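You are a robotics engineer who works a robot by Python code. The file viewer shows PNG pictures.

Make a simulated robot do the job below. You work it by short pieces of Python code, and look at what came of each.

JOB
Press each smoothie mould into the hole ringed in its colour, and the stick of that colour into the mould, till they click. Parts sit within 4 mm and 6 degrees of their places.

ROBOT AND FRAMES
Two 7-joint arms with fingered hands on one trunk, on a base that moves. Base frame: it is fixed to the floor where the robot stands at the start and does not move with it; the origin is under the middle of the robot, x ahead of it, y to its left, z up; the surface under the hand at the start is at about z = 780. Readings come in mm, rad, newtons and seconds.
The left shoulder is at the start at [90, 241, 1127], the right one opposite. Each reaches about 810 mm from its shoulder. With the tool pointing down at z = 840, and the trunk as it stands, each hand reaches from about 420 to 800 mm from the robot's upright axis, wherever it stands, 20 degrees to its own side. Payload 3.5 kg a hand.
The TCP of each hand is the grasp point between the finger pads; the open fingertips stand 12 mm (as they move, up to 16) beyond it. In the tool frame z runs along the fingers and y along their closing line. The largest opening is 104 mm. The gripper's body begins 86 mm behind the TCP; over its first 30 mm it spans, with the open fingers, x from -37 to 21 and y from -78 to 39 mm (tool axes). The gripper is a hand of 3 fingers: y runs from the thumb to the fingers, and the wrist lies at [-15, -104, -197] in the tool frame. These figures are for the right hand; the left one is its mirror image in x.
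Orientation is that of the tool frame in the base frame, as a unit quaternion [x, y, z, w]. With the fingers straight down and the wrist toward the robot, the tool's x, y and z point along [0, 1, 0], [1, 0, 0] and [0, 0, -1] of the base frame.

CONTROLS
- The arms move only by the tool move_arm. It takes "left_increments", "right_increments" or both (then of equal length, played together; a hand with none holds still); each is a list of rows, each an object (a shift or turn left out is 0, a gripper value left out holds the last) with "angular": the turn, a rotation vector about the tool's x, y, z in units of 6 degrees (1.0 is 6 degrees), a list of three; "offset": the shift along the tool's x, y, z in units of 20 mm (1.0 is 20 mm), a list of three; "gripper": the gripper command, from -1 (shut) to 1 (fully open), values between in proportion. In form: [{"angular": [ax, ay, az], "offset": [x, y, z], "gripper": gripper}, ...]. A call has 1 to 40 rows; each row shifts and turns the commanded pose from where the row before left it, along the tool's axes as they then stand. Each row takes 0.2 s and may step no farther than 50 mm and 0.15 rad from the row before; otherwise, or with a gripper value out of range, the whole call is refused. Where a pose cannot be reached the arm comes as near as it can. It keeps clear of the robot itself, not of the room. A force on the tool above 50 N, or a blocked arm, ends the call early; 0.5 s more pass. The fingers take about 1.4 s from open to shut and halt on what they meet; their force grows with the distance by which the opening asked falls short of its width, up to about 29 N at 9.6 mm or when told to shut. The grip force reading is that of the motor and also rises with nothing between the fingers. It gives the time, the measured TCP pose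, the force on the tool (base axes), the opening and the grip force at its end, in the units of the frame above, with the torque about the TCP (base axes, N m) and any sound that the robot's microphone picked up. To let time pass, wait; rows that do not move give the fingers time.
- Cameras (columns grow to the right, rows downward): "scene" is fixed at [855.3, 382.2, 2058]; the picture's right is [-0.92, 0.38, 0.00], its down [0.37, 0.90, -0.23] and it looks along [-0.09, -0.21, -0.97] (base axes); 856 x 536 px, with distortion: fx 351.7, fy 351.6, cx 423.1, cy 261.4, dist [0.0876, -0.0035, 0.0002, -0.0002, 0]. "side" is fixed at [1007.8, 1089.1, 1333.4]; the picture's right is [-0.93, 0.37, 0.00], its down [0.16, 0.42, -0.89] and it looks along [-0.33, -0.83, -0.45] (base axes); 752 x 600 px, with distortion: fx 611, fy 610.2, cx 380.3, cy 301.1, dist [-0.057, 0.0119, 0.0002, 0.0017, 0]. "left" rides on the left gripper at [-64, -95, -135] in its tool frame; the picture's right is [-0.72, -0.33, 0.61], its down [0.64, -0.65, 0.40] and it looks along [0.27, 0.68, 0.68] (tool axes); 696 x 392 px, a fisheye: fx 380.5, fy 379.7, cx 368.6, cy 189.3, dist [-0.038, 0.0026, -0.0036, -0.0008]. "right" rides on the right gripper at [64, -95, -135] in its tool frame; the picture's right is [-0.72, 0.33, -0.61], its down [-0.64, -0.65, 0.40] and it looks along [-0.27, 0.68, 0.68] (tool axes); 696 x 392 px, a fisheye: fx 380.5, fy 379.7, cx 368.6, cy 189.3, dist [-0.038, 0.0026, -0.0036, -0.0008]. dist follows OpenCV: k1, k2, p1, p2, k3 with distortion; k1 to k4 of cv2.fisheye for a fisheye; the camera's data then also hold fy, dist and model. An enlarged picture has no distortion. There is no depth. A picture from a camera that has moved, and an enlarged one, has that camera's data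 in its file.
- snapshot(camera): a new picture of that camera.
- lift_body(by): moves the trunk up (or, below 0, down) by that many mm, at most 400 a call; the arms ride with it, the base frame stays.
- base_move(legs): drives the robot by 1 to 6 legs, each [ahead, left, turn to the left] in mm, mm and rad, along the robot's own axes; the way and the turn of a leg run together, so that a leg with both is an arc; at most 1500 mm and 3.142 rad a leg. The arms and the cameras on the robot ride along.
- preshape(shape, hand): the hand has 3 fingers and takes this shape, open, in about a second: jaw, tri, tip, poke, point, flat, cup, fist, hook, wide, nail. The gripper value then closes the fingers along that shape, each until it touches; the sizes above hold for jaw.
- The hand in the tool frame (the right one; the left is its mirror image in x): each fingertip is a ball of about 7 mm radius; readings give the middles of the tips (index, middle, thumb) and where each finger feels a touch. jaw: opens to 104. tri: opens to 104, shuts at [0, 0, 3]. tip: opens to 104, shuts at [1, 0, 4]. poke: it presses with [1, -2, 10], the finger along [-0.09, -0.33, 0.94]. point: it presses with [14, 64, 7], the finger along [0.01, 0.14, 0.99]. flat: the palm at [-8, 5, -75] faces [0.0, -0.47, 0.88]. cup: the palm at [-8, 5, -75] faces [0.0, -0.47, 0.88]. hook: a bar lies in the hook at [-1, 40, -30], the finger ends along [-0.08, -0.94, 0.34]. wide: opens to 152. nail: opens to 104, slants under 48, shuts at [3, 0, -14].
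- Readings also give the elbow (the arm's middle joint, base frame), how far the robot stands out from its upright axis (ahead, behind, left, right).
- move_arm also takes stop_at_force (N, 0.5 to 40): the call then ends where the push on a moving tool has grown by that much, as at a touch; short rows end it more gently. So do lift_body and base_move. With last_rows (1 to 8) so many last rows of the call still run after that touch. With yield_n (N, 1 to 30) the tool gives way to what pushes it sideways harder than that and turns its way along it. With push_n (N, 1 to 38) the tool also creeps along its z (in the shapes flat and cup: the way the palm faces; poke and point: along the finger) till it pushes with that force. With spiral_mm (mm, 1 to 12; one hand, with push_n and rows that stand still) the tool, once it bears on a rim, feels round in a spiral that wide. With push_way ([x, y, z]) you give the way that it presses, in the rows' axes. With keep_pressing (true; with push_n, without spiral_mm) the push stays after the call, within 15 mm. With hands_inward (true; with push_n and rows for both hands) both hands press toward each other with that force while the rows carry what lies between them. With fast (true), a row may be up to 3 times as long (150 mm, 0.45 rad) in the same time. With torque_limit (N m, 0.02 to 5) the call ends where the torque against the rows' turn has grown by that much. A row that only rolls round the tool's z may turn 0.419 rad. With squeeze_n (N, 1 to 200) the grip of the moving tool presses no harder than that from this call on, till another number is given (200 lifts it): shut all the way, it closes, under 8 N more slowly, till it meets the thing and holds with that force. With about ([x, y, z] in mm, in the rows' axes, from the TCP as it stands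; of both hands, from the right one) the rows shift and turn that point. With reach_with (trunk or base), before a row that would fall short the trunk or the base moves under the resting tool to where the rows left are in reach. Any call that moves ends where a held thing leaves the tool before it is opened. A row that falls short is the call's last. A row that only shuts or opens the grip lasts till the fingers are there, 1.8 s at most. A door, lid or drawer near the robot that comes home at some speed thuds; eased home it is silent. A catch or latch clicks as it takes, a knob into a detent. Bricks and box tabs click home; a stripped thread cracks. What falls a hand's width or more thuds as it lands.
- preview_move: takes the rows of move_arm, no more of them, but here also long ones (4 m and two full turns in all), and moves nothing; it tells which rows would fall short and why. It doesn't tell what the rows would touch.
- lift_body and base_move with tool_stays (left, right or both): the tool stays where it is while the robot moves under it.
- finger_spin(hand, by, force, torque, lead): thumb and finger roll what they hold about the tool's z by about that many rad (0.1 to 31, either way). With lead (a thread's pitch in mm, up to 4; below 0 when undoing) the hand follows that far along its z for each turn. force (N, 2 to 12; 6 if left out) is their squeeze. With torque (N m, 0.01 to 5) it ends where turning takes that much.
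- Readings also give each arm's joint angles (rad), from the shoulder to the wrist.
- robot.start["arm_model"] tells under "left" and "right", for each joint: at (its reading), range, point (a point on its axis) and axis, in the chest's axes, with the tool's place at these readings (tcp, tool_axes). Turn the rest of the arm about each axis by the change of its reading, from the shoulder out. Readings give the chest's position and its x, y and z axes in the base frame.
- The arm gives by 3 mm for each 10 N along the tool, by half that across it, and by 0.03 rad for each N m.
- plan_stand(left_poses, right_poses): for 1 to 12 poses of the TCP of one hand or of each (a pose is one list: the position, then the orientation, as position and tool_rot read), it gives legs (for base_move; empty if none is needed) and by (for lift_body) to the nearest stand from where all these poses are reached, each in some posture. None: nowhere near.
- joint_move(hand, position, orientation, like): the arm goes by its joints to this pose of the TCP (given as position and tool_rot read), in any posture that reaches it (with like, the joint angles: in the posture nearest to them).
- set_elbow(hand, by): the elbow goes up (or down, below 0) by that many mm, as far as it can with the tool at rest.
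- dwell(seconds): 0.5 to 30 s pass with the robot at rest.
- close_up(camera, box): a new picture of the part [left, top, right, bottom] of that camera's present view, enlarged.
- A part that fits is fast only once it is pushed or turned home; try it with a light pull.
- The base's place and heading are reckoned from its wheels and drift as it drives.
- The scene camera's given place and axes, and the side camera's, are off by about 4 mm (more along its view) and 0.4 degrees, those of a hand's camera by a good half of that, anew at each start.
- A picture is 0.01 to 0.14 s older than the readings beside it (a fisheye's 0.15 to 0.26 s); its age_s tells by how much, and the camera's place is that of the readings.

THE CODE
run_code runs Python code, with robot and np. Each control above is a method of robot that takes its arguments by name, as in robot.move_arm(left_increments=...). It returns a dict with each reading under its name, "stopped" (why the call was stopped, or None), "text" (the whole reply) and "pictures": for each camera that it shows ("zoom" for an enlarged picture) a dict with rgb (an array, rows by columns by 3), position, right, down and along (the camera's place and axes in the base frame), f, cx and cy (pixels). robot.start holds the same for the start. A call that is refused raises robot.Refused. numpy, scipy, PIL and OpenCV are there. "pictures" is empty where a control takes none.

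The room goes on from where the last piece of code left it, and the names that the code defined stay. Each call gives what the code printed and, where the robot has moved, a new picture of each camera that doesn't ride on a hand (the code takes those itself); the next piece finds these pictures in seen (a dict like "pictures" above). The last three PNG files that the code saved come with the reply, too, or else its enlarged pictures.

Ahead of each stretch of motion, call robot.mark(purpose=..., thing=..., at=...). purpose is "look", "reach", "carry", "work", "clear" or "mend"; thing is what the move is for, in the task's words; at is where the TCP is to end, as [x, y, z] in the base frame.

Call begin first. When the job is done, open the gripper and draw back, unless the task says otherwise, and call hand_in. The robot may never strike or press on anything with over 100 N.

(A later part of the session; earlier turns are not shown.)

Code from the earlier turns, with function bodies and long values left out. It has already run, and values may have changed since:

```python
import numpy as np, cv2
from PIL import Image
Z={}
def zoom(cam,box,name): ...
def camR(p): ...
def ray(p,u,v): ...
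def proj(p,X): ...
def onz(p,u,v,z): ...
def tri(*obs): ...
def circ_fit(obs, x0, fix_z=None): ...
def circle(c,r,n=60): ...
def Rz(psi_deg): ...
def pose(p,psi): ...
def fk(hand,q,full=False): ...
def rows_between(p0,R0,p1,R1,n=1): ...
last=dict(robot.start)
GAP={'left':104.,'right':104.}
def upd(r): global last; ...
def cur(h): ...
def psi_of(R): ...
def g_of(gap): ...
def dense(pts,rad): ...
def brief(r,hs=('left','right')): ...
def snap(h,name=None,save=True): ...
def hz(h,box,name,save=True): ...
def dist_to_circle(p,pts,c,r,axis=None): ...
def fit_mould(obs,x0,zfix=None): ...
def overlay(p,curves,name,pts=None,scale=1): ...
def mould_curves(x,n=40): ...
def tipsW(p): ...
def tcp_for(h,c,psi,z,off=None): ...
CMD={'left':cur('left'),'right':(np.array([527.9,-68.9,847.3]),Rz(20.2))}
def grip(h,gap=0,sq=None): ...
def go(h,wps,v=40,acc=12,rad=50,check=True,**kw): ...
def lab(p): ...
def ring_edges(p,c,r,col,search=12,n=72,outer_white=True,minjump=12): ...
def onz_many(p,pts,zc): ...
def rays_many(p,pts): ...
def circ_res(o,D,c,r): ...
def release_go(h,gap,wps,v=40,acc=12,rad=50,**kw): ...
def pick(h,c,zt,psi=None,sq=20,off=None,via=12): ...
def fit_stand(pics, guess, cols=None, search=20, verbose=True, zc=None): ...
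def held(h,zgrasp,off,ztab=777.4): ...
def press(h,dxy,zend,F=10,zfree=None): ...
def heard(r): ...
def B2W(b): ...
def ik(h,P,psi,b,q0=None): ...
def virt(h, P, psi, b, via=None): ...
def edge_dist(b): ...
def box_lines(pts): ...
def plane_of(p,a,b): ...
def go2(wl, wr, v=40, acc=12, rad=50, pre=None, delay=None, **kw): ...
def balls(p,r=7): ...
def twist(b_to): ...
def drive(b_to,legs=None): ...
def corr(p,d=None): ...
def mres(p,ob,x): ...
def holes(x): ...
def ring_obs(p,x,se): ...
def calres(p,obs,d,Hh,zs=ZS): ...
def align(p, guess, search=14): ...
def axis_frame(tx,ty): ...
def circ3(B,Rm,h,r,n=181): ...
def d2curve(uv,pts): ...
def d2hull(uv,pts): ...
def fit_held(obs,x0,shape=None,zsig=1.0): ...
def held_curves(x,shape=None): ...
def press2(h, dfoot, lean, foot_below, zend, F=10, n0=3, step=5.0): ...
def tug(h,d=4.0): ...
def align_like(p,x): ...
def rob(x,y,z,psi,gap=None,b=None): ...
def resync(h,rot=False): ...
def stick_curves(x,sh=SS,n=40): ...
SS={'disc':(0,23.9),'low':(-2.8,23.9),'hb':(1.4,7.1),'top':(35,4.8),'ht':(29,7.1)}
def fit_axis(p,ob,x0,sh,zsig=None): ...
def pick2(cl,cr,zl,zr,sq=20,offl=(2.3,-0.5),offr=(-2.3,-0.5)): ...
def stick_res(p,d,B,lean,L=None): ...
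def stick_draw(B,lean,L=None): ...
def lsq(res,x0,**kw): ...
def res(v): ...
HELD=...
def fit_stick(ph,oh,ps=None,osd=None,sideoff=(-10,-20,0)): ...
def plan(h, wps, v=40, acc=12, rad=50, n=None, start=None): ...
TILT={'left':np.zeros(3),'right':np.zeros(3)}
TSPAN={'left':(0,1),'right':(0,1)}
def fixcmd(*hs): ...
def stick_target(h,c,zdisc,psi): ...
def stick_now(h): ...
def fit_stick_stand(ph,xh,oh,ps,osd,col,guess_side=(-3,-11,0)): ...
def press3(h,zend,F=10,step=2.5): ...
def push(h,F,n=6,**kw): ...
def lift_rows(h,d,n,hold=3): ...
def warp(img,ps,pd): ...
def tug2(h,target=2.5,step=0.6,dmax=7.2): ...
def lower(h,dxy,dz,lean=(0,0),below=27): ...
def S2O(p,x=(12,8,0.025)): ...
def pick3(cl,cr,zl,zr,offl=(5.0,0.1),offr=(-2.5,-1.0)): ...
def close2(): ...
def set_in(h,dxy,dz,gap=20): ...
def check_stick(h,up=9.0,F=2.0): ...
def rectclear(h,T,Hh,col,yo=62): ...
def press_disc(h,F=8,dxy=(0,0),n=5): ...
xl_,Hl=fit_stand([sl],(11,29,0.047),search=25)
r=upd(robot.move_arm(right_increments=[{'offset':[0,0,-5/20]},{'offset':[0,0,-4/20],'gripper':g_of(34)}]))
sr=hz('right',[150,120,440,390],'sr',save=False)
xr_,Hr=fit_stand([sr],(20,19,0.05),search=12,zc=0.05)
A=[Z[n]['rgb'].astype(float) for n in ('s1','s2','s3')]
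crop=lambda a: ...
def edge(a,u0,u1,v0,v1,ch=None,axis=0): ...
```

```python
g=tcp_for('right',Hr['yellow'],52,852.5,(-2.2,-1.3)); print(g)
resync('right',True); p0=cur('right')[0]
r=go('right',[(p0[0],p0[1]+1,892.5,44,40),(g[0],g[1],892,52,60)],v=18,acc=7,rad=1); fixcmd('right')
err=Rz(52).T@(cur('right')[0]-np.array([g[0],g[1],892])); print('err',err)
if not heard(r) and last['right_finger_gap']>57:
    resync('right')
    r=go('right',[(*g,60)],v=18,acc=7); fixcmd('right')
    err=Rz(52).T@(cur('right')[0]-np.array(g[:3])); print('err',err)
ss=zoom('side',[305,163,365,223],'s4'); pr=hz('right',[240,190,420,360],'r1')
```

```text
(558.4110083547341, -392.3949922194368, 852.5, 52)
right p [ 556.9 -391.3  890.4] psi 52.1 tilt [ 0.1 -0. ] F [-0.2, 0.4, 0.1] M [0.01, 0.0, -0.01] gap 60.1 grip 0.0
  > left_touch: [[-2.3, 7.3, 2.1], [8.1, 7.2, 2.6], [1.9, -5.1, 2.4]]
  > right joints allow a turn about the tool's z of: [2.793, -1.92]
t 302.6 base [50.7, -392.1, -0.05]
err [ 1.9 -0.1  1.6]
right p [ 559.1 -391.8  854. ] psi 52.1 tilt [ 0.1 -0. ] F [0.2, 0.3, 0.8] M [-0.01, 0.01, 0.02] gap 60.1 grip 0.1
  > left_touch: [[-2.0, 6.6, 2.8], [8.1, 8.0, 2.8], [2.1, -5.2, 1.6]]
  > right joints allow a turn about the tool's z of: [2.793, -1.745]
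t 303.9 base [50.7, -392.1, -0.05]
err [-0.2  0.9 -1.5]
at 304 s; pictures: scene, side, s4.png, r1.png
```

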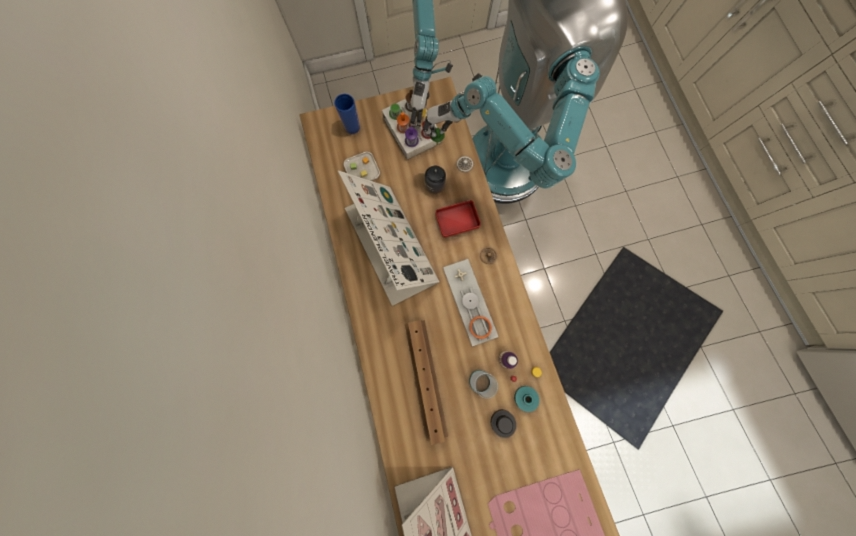

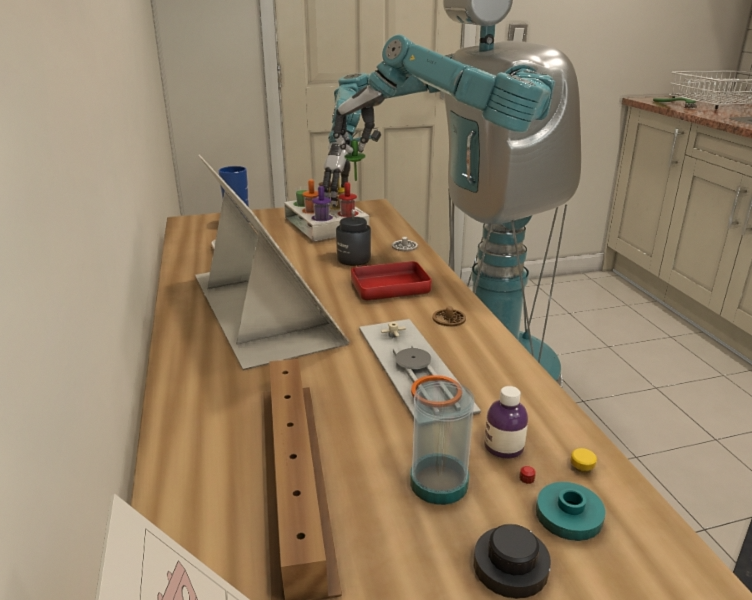

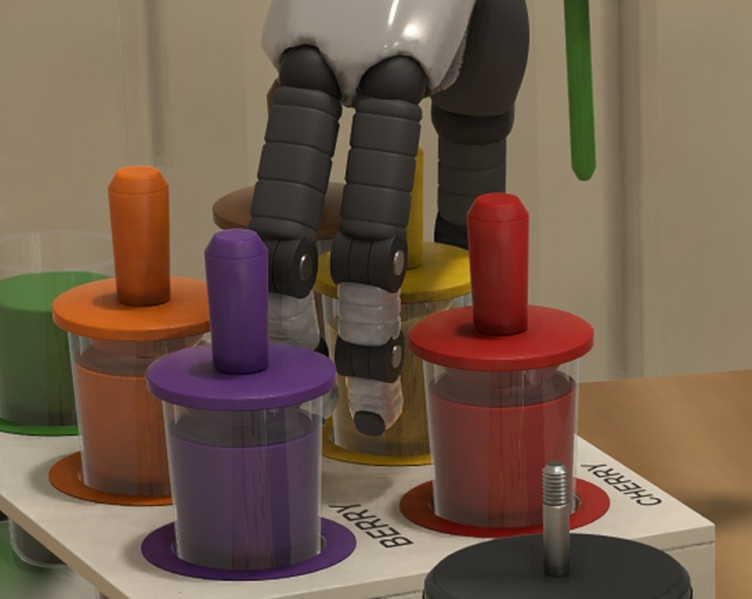

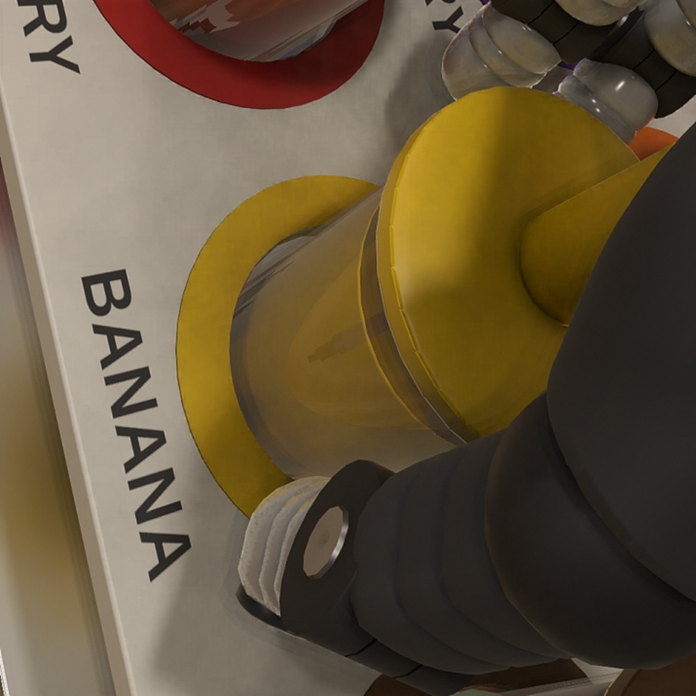

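```python
r=grip('right',0,18); print(last['right_touch'],heard(r))
robot.mark(purpose='work',thing='banana mould',at=[559,-392,852])
if not heard(r):
    r=tug2('right',3.0,step=0.8,dmax=7.2); print(heard(r))
ss=zoom('side',[305,163,365,223],'s4'); pr=hz('right',[240,190,420,360],'r1')
```

```text
right p [ 558.9 -391.8  853.8] psi 52.1 tilt [ 0.1 -0. ] F [-0.1, -0.7, 0.8] M [0.0, 0.0, -0.02] gap 28.0 grip 18.3
  > left_mean force: [0.1, -0.02, -0.25]
  > left_touch: [[-2.4, 7.2, 3.2], [7.7, 7.9, 3.0], [2.2, -5.3, 1.2]]
  > right_mean force: [-0.14, -0.09, 0.09]
  > right_touch: [[3.9, 14.9, 3.9], [-9.1, 16.6, 4.3], [-0.4, -20.9, 2.4]]
  > right joints allow a turn about the tool's z of: [2.793, -1.745]
t 305.9 base [50.7, -392.1, -0.05]
[[6.2, 19.0, 3.2], [-10.5, 20.5, 4.4], [0.0, -26.2, 3.6]]
[[3.9, 14.9, 3.9], [-9.1, 16.6, 4.3], [-0.4, -20.9, 2.4]] []
right p [ 558.9 -392.7  861.4] psi 52.1 tilt [ 0.1 -0. ] F [-0.7, -0.1, -1.3] M [0.03, 0.0, 0.02] gap 27.8 grip 18.1
  > left_touch: [[-1.7, 6.9, 3.4], [8.2, 8.3, 2.6], [1.8, -5.1, 1.9]]
  > right_touch: [[4.2, 15.2, 4.3], [-9.2, 16.6, 3.9], [0.6, -21.1, 2.7]]
  > right joints allow a turn about the tool's z of: [2.793, -1.92]
t 308.2 base [50.7, -392.1, -0.05]
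rose 7.6
[]
at 308 s; pictures: scene, side, s4.png, r1.png
```

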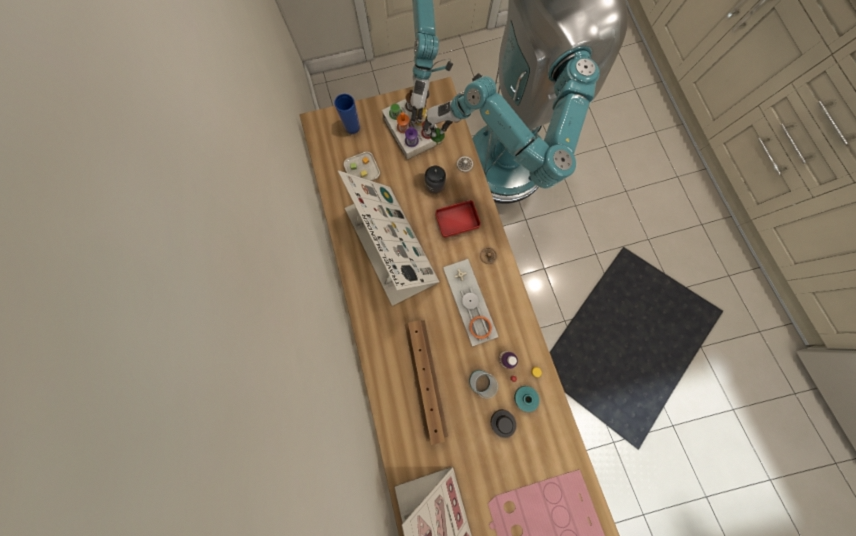

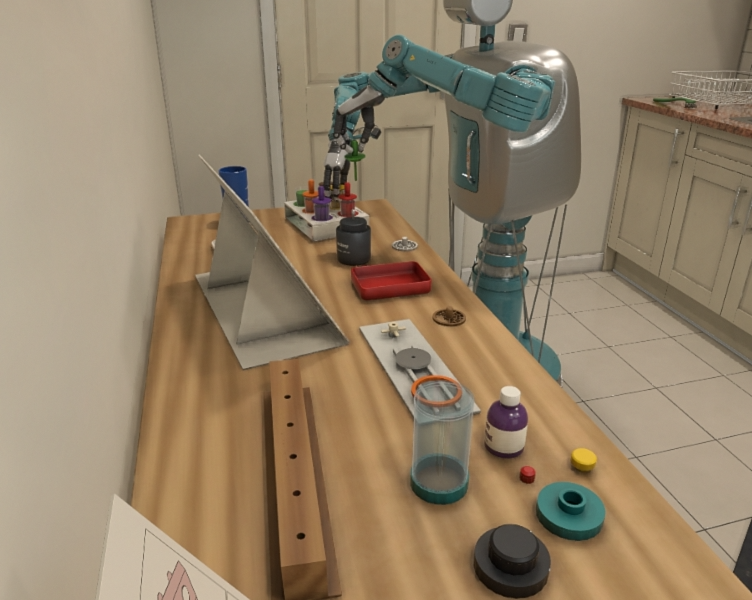

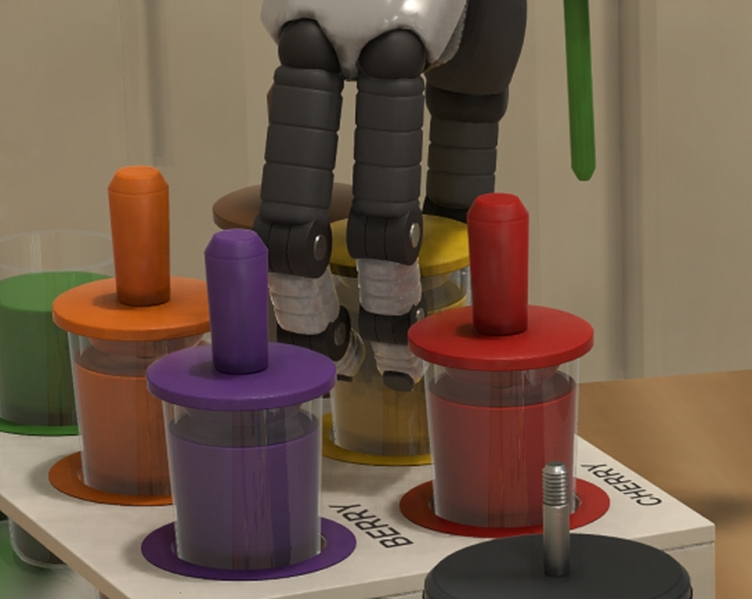

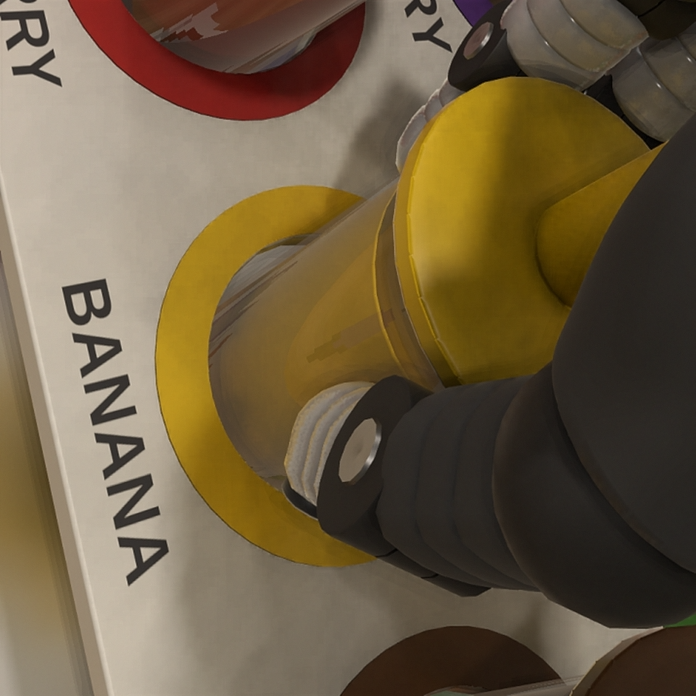

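```python
sr=hz('right',[150,120,440,390],'sr',save=False)
xr_,Hr=fit_stand([sr],(20,19,0.05),search=12,zc=0.05); print(Hr['yellow'],xr_)
ob={'disc':[(515,76),(470,92),(560,86),(610,118),(645,148),(430,130)],'low':[(393,225),(398,180),(398,290),(418,345),(445,387)],'hb':[(537,248),(548,285),(545,213)]}
v,e=fit_axis(pr,ob,(*Hr['yellow'],xr_[3]+46.1+7.6),SS,zsig=0.15); print(v,e,v[:2]-Hr['yellow'],v[2]-xr_[3])
overlay(pr,stick_curves(v)+[circle((*Hr['yellow'],xr_[3]),27.8),circle((*Hr['yellow'],xr_[3]),17.6)],'o1')
```

```text
stand fit [19.956, 18.577, 0.051, 828.468] {'brown': 14, 'yellow': 37, 'red': 47, 'purple': 7} med res 0.06
[ 559.4 -395.2] [ 20.   18.6   0.1 828.5]
[ 560.6 -394.8  882.1] [ 2.6  0.1 -1.2 -5.1 -2.   1.6  0.5  2.1  1.8  0.5 -2.  -4.4 -3.9 -1.9 -0.2] [1.2 0.3] 53.66458485005512
at 308 s; pictures: o1.png
```

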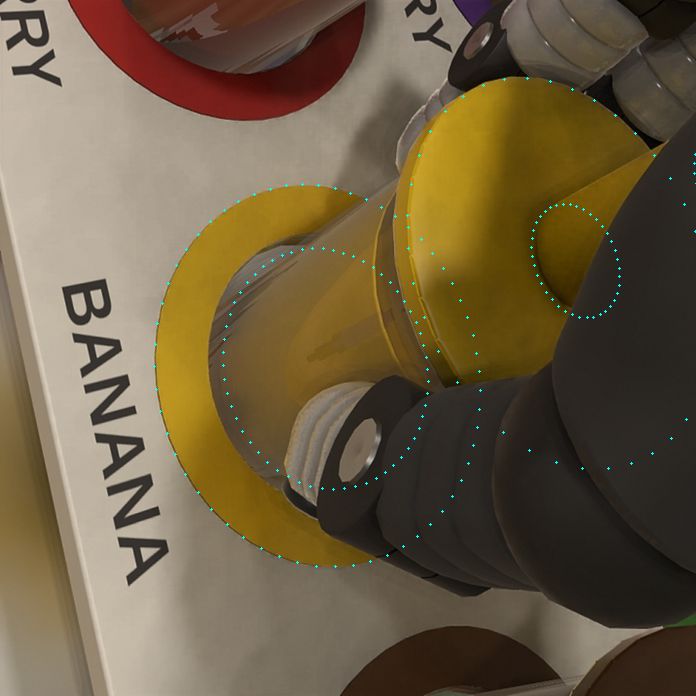

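```python
r=press3('right',839,12,step=5.); print(heard(r),last['right_fingertips'])
ss=zoom('side',[305,163,365,223],'s4')
```

```text
STOPPED: stopped in row 5 (right hand): the force on the tool changed by as much as was asked; the commanded pose now lies on the row's line, as far along as the tool got
right p [ 560.5 -392.3  853.2] psi 52.2 tilt [0.3 0.2] F [-3.5, -1.7, 2.1] M [0.04, 0.0, 0.02] gap 27.6 grip 17.7
  > left_touch: [[-2.1, 7.2, 3.1], [8.4, 8.0, 3.1], [2.4, -4.9, 2.0]]
  > right_touch: [[5.0, 13.5, 3.9], [-9.5, 15.9, 2.6], [-0.5, -22.7, 3.1]]
  > right joints allow a turn about the tool's z of: [2.618, -1.745]
  > heard: snap
  > stopped in row 5 (right hand): the force on the tool changed by as much as was asked; the commanded pose now lies on the row's line, as far along as the tool got
t 309.7 base [50.7, -392.1, -0.05]
['heard: snap'] [[6.9, 17.7, 4.5], [-11.1, 20.3, 3.3], [1.3, -25.4, 2.6]]
at 310 s; pictures: scene, side, s4.png
```

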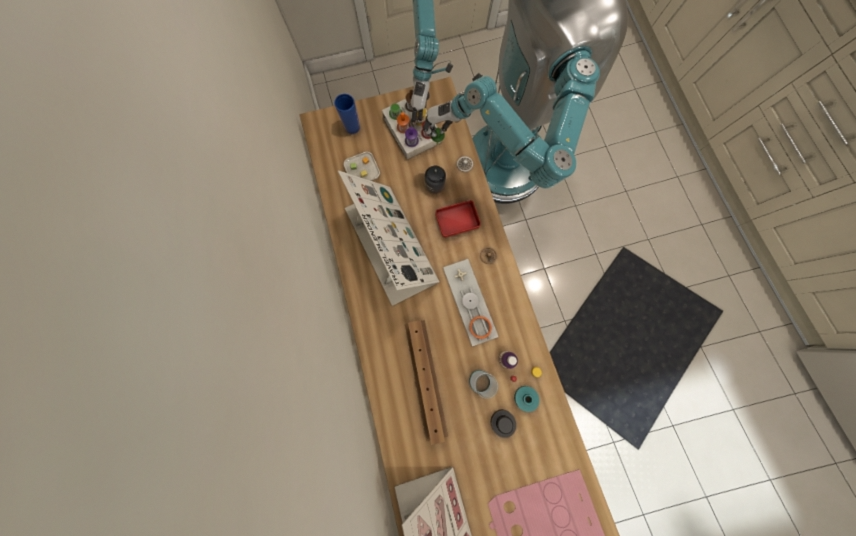

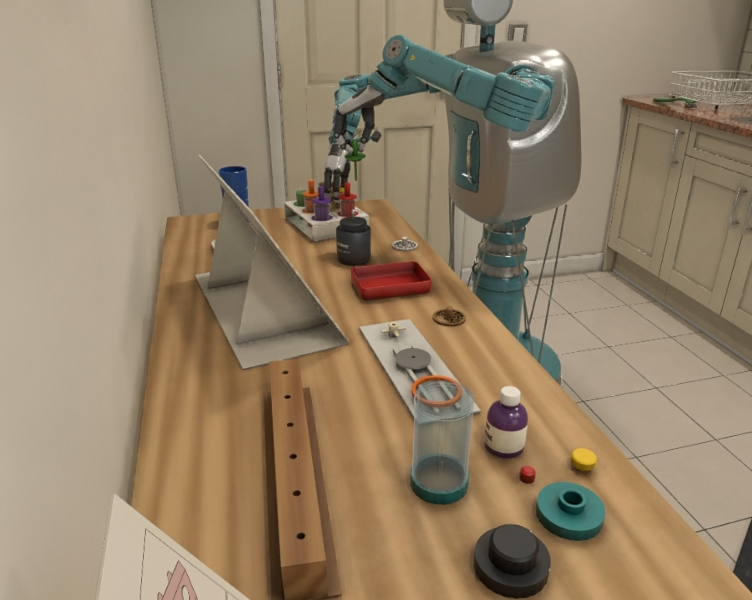

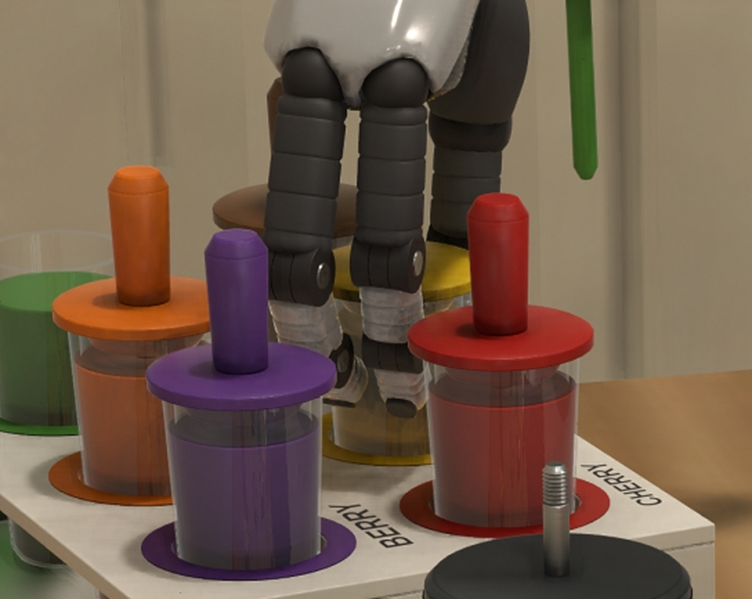

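```python
o=CMD['right'][1].T@np.array([-1.1,-0.5,0.4])/20
r=upd(robot.move_arm(right_increments=[{'offset':[float(x) for x in o]}])); brief(r,('right',))
r=tug2('right',2.5); print(heard(r))
pl=corr(hz('left',[317,190,497,360],'l1')); s3=zoom('side',[330,125,390,190],'s3'); print(last['left_fingertips'],last['left_finger_force'],last['left_finger_gap'])
```

```text
right p [ 560.3 -392.5  853.2] psi 52.1 tilt [-0.1  0.5] F [0.9, 1.5, 2.6] M [0.07, -0.04, 0.0] gap 27.5 grip 18.4
  > left_touch: [[-2.0, 6.3, 3.7], [8.1, 8.5, 3.6], [1.9, -5.2, 1.4]]
  > right_touch: [[3.8, 13.9, 3.6], [-9.6, 16.0, 2.5], [-0.4, -22.1, 3.0]]
  > right joints allow a turn about the tool's z of: [2.793, -1.745]
t 310.0 base [50.7, -392.1, -0.05]
STOPPED: stopped in row 7 (right hand): the force on the tool changed by as much as was asked; the commanded pose now lies on the row's line, as far along as the tool got
right p [ 560.  -392.6  853.6] psi 52.1 tilt [-0.3  0.2] F [-0.2, -0.1, -1.1] M [0.08, -0.05, 0.0] gap 27.4 grip 17.9
  > left_touch: [[-1.7, 7.0, 2.7], [7.5, 8.0, 2.5], [2.1, -5.3, 1.2]]
  > right_touch: [[4.0, 14.2, 3.8], [-8.5, 16.7, 4.2], [0.4, -20.9, 2.9]]
  > right joints allow a turn about the tool's z of: [2.793, -1.745]
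  > stopped in row 7 (right hand): the force on the tool changed by as much as was asked; the commanded pose now lies on the row's line, as far along as the tool got
t 311.9 base [50.7, -392.1, -0.05]
rose 0.4
[]
[[-6.4, 9.8, 3.0], [10.6, 12.4, 4.0], [-0.5, -11.2, 1.8]] 5.7 10.1
at 312 s; pictures: scene, side, l1.png, s3.png
```

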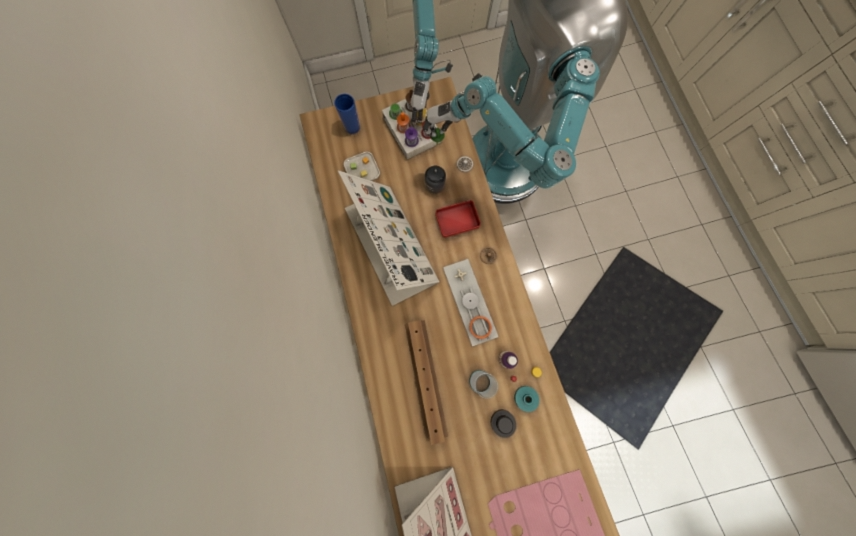

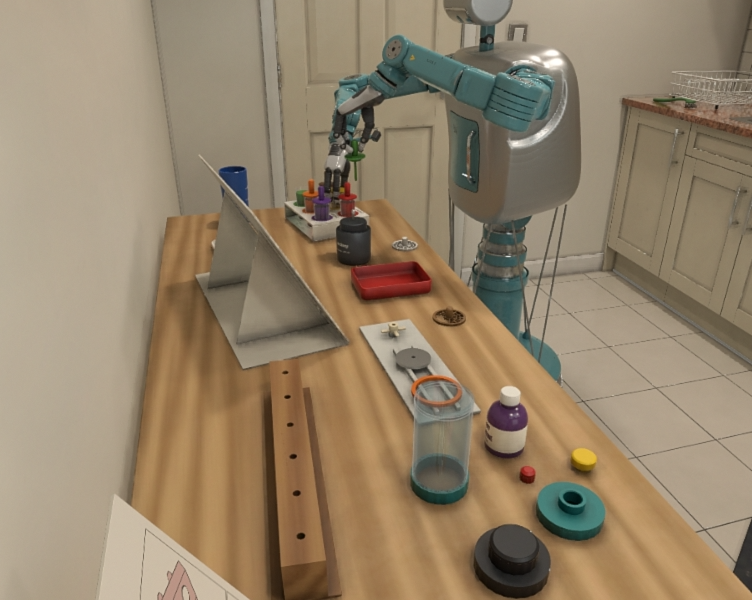

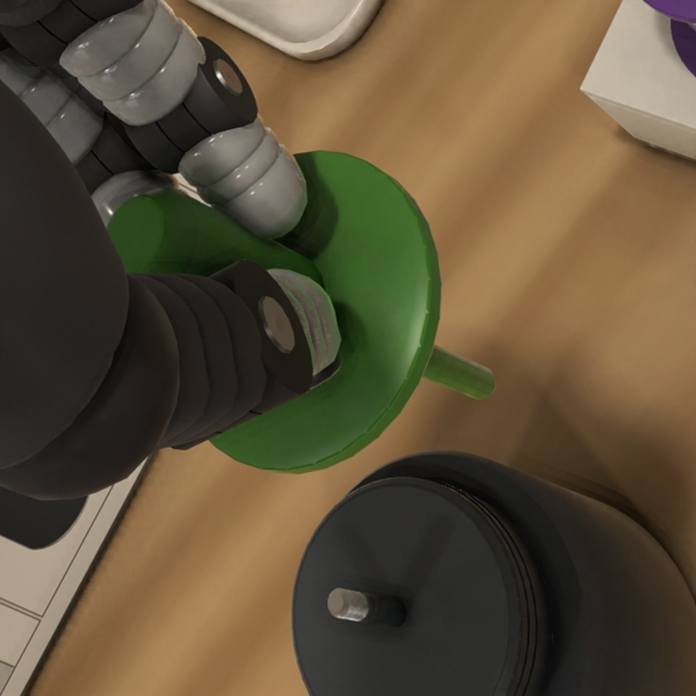

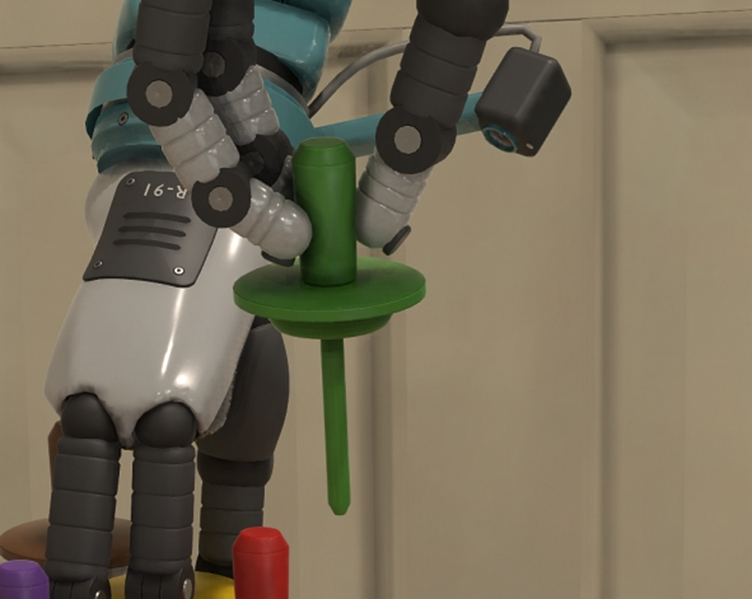

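```python
ohl={'disc':[(320,151),(375,168),(415,209),(245,464),(213,444)],'low':[(441,286),(432,356),(387,426),(337,463),(292,474)],'tip':(485,384),'topc':(137,233)}
osl={'disc':[(234,292),(425,285),(380,260),(275,265)],'low':[(330,322),(280,318),(380,315)],'tip':(339,505),'topc':(321,143),'rod':[(332,345),(336,430)]}
vl=fit_stick(pl,ohl,s3,osl,sideoff=(-15,-33,-1))
off,ax=HELD['left']; TILT['left']=np.zeros(3); TSPAN['left']=(0,1)
cg=np.array(Hr['green'])+np.array([1.2,1.0])+np.array([1.0,0.]); P=np.array([*cg,893])-Rz(-25)@off; T=(*[float(x) for x in P],-25); print(Hr['green'],Hl['green'],T)
TR=rob(470,-310,1012,18,44); print(TR)
resync('right',True); p0=cur('right')[0]
rowsR,_=plan('right',[(p0[0],p0[1],945,52,60),TR],42,10,25,start=CMD['right']); rowsL,QL=plan('left',[(T[0],T[1],1012,-25),T],35,10,35,start=CMD['left']); print(len(rowsR),len(rowsL),QL[:,:3].round(0).tolist())
```

```text
left disc [ 565.8 -201.8 1006.9] lean [2.3 1.2] in tool [ 5.3  1.1 18.5] [1.7 1.6] max res 0.5 mean 0.21
[ 642.  -449.2] [ 645.  -449.3] (640.9380435076057, -452.6177078477642, 911.4614227057563, -25)
(np.float64(504.6190799117239), np.float64(-725.2027902796583), np.float64(1012.0), np.float64(15.135211024345884), 44)
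15 14 [[564.0, -210.0, 1025.0], [569.0, -224.0, 1025.0], [576.0, -246.0, 1023.0], [586.0, -277.0, 1022.0], [595.0, -309.0, 1020.0], [605.0, -340.0, 1018.0], [615.0, -371.0, 1016.0], [625.0, -402.0, 1015.0], [635.0, -433.0, 1011.0], [641.0, -452.0, 987.0], [641.0, -453.0, 954.0], [641.0, -453.0, 930.0], [641.0, -453.0, 916.0], [641.0, -453.0, 911.0]]
at 312 s; pictures: none, as the robot has not moved
```

```python
robot.mark(purpose='carry',thing='green stick',at=[T[0],T[1],893])
r=go2([(T[0],T[1],1012,-25),T],[(p0[0],p0[1],945,52,60),TR],v={'left':35,'right':42},acc=10,rad={'left':35,'right':25},pre={'right':60},delay={'left':11,'right':2}); fixcmd('left','right'); print(heard(r))
pl=corr(hz('left',[317,190,497,360],'l1')); sl=corr(hz('left',[300,100,640,390],'sl',save=False))
xl_,Hl=fit_stand([sl],(22,19,0.05),search=16,zc=0.05); print(Hl['green'],stick_now('left'),last['left_fingertips'])
overlay(sl,[circle((*Hl[c],xl_[3]),27.8) for c in Hl],'o2')
ss=zoom('side',[275,155,365,240],'s1')
```

```text
left p [ 640.8 -453.2  911.9] psi -24.7 tilt [ 0.2 -0.3] F [-0.4, 0.6, 0.2] M [0.01, 0.02, 0.02] gap 8.1 grip 6.0
right p [ 500.7 -725.8 1011.3] psi 15.4 tilt [0.1 0.2] F [0.1, -1.5, 0.9] M [-0.05, 0.0, -0.01] gap 44.3 grip 0.2
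  > left_touch: [[-0.8, 6.9, 3.5], [8.3, 8.0, 4.3], [3.2, -4.9, 2.7]]
  > left joints allow a turn about the tool's z of: [1.396, -1.396]
  > right joints allow a turn about the tool's z of: [2.618, -3.316]
t 318.4 base [50.7, -392.1, -0.05]
[]
stand fit [21.766, 21.712, 0.051, 825.697] {'brown': 28, 'yellow': 15, 'orange': 9, 'purple': 15, 'green': 34} med res 0.06
[ 643.8 -446.1] (array([ 644. , -448.9,  893.4]), array([2. , 1.2])) [[-6.1, 9.6, 4.3], [10.6, 12.4, 4.0], [0.0, -9.7, 2.4]]
at 318 s; pictures: scene, side, l1.png, o2.png, s1.png
```

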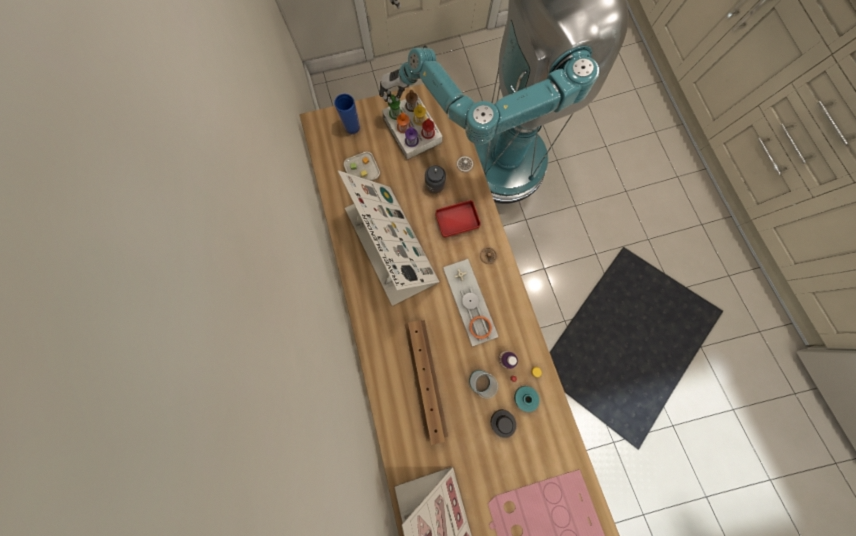

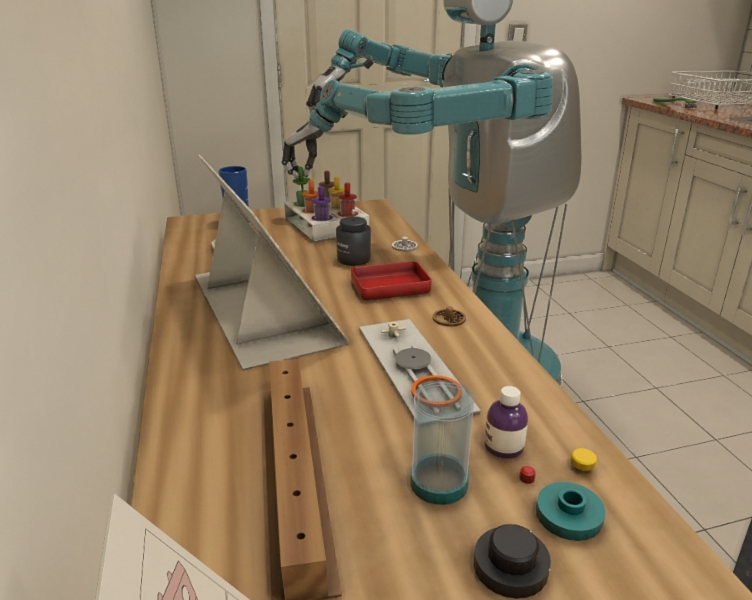

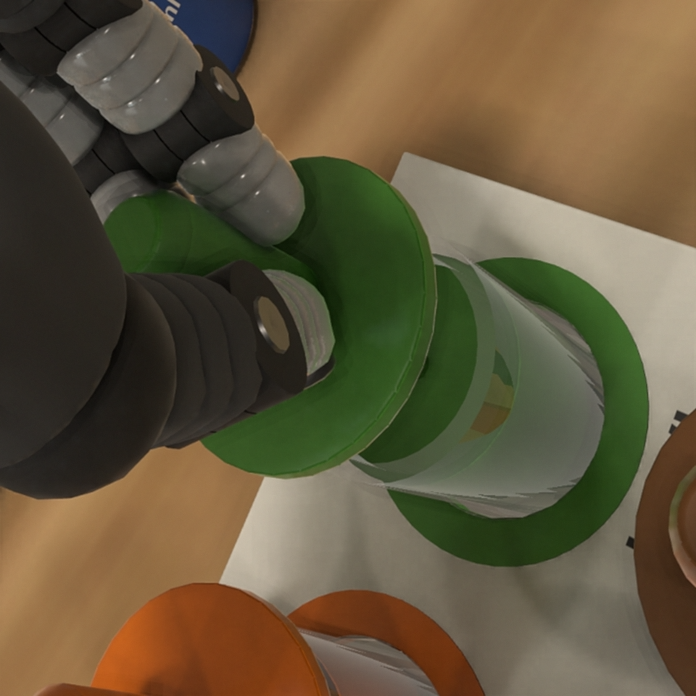

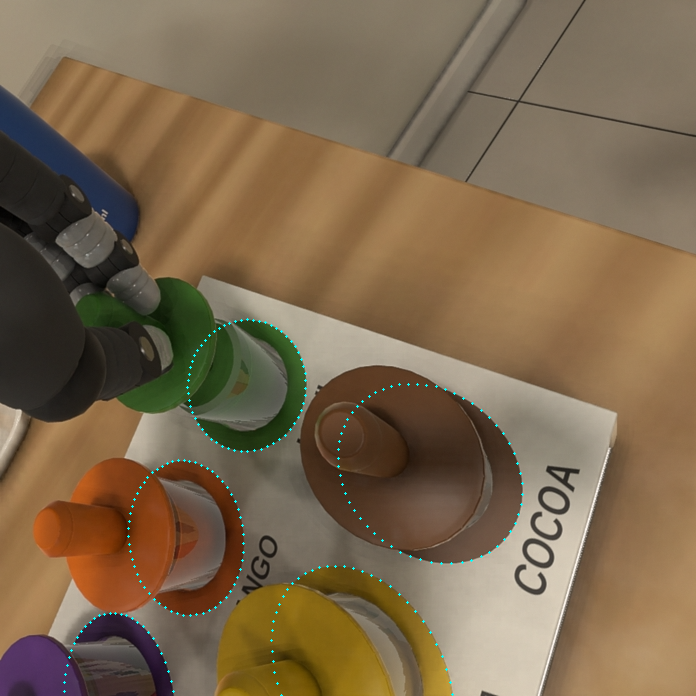

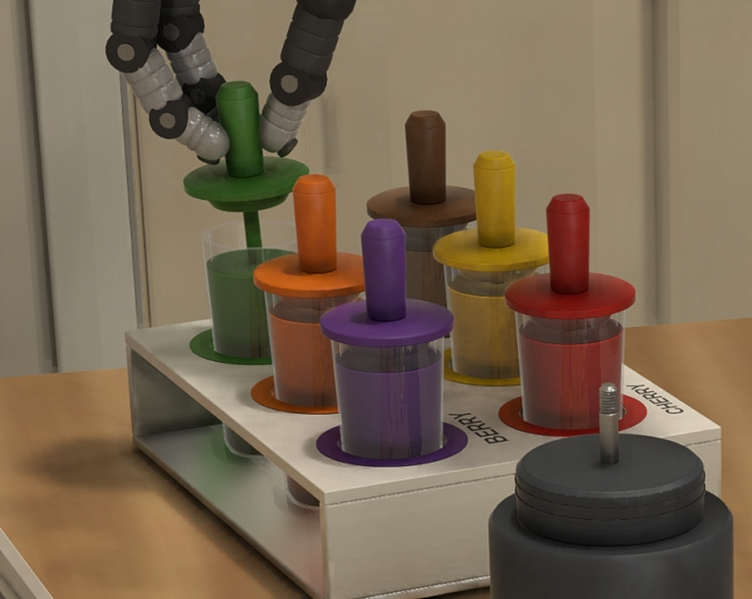

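```python
ohl={'disc':[(315,156),(370,172),(410,211),(235,469),(203,446)],'low':[(436,290),(427,360),(383,430),(333,467),(287,478)],'topc':(131,234)}
osl={'disc':[(183,182),(309,166),(285,158),(205,167)],'low':[(248,201),(215,201),(280,195)],'topc':(236,85),'rod':[(251,216),(254.5,245)]}
v=fit_stick_stand(pl,xl_,ohl,ss,osl,'green',guess_side=(-3.5,-12.4,-0.008))
```

```text
side align [ -3.9 -13.6  -0.  823.9] | disc off the axis [ 1.4 -0.3] z 893.5 lean [ 3.3 -0.3] res max 0.7 mean 0.22
at 318 s; pictures: o1.png, o2.png
```

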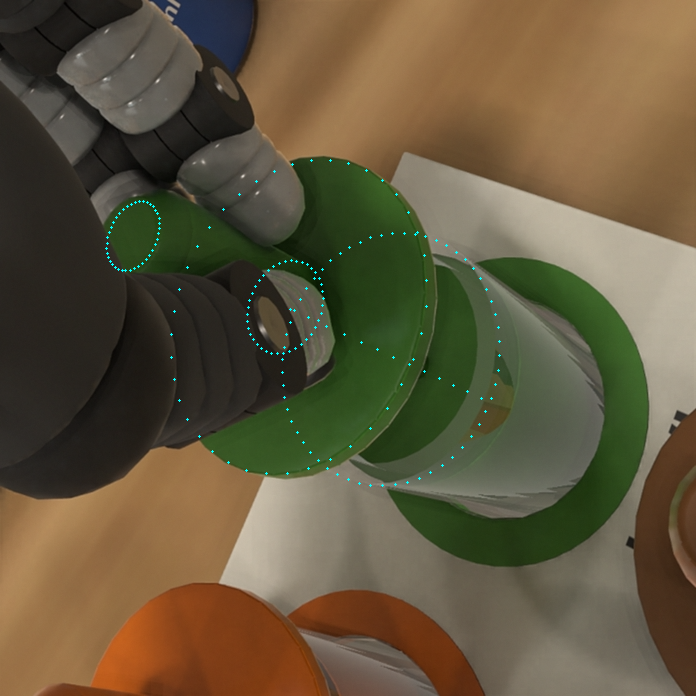

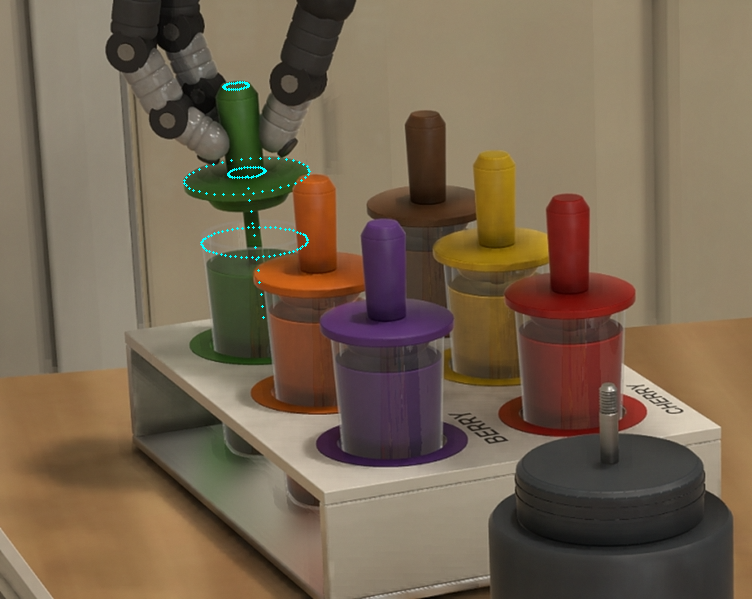

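```python
r=set_in('left',(-0.9,0.6),17.2)
pl=corr(hz('left',[317,190,497,360],'l1')); ss=zoom('side',[275,160,335,220],'s1')
```

```text
left p [ 640.2 -452.6  896.1] psi -24.7 tilt [ 0.2 -0.3] F [0.3, -0.3, 0.1] M [0.0, 0.01, -0.03] gap 8.8 grip 6.1
  > left_touch: [[-1.5, 5.9, 2.1], [8.8, 7.6, 3.3], [2.2, -4.9, 2.8]]
  > left joints allow a turn about the tool's z of: [1.396, -1.396]
t 319.6 base [50.7, -392.1, -0.05]
left p [ 640.2 -452.5  896.2] psi -24.7 tilt [ 0.2 -0.3] F [0.7, -0.3, -0.4] M [0.01, 0.02, 0.0] gap 19.8 grip 0.0
  > left_mean force: [-0.06, -0.18, -0.06]
  > right_mean force: [0.22, -0.19, -0.07]
  > left joints allow a turn about the tool's z of: [1.396, -1.396]
t 321.1 base [50.7, -392.1, -0.05]
[[-6.0, 16.1, 4.1], [12.0, 17.1, 4.0], [0.5, -17.3, 2.5]]
at 321 s; pictures: scene, side, l1.png, s1.png
```

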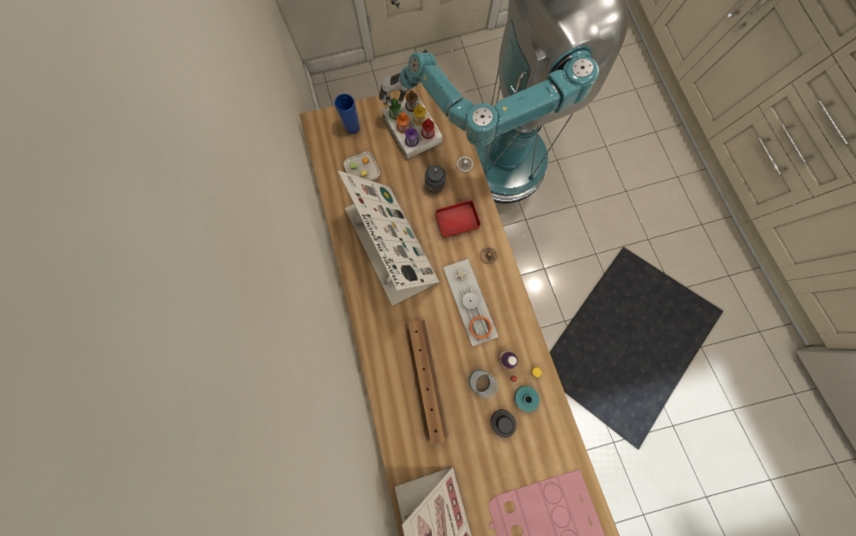

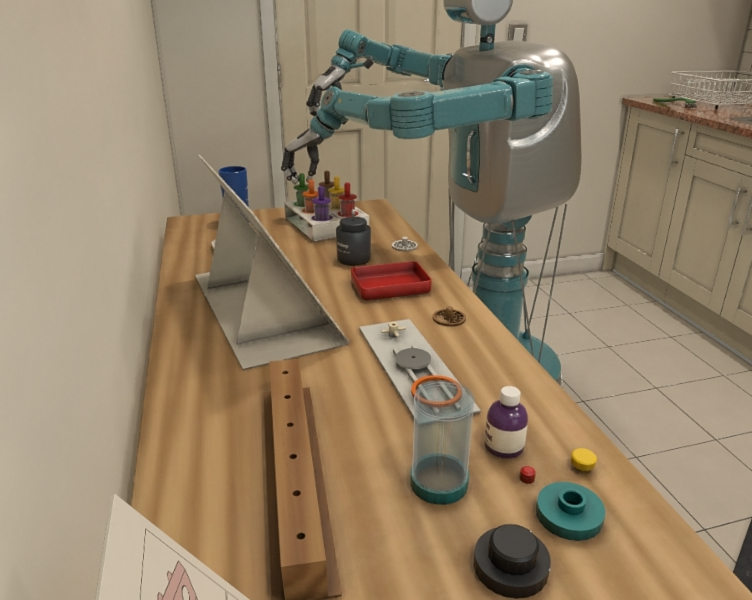

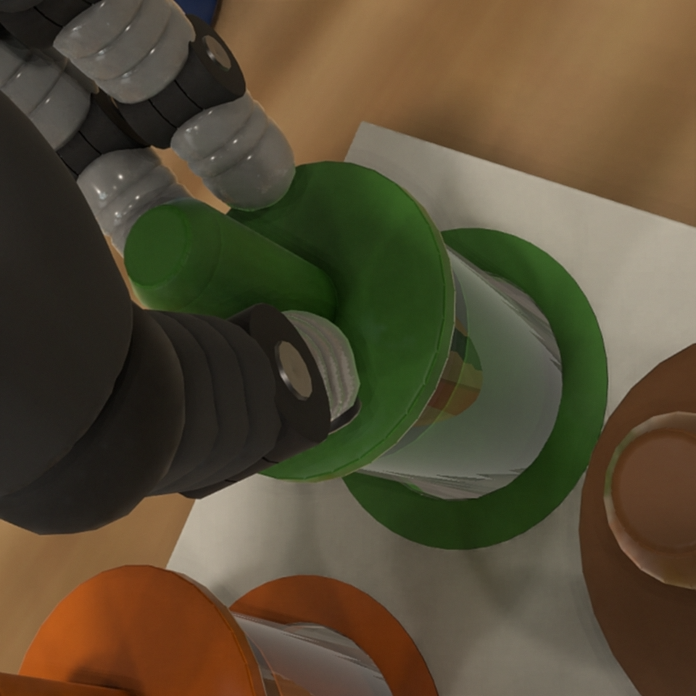

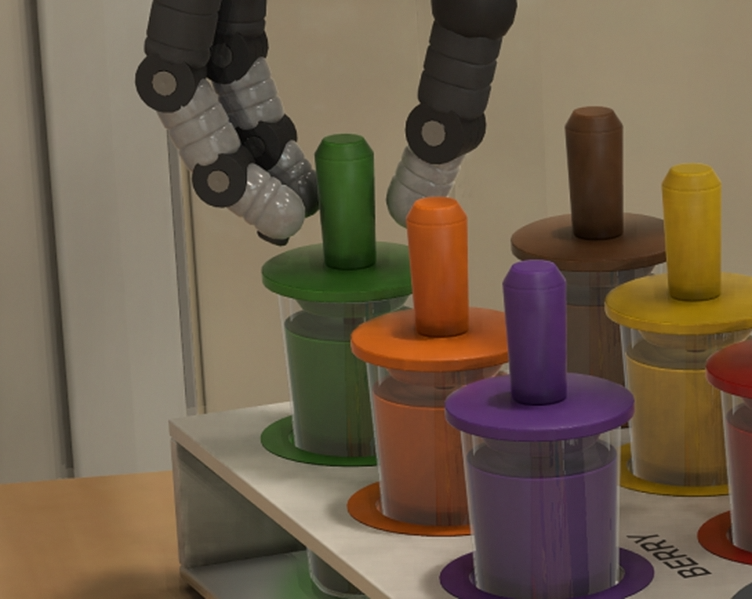

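```python
robot.mark(purpose='work',thing='green stick',at=[640.2,-452.5,887.5])
r=upd(robot.move_arm(left_increments=[{'offset':[0,0,3.2/20]},{'offset':[0,0,2.3/20]}])); brief(r,('left',))
for F,n in ((4,4),(5.5,3),(7,3),(8.5,3),(10,3)):
    r=push('left',F,n=n)
    if heard(r) or r['stopped'] or np.linalg.norm(last['left_wrist_force'][:2])>2.6: break
pl=corr(hz('left',[317,190,497,360],'l1')); ss=zoom('side',[275,160,335,220],'s2')
```

```text
left p [ 640.2 -452.1  890.1] psi -24.7 tilt [ 0.1 -0.2] F [-0.6, -1.0, 0.4] M [-0.01, 0.02, 0.03] gap 20.1 grip 0.0
  > left joints allow a turn about the tool's z of: [1.396, -1.396]
t 321.8 base [50.7, -392.1, -0.05]
left p [ 640.7 -452.1  888. ] psi -24.7 tilt [ 0.2 -0.3] F [-0.2, 0.2, 3.4] M [0.06, 0.09, 0.0] gap 21.3 grip 0.1
  > left_mean force: [-0.05, 0.08, 1.49]
  > left_touch: [-, -, [-2.2, -19.8, 11.2]]
  > right_mean force: [-0.23, -0.07, 0.11]
  > left joints allow a turn about the tool's z of: [1.396, -1.396]
  > heard: snap
t 322.9 base [50.7, -392.1, -0.05]
[[-5.8, 17.9, 3.8], [10.7, 17.0, 2.7], [0.8, -18.4, 2.8]]
at 323 s; pictures: scene, side, l1.png, s2.png
```

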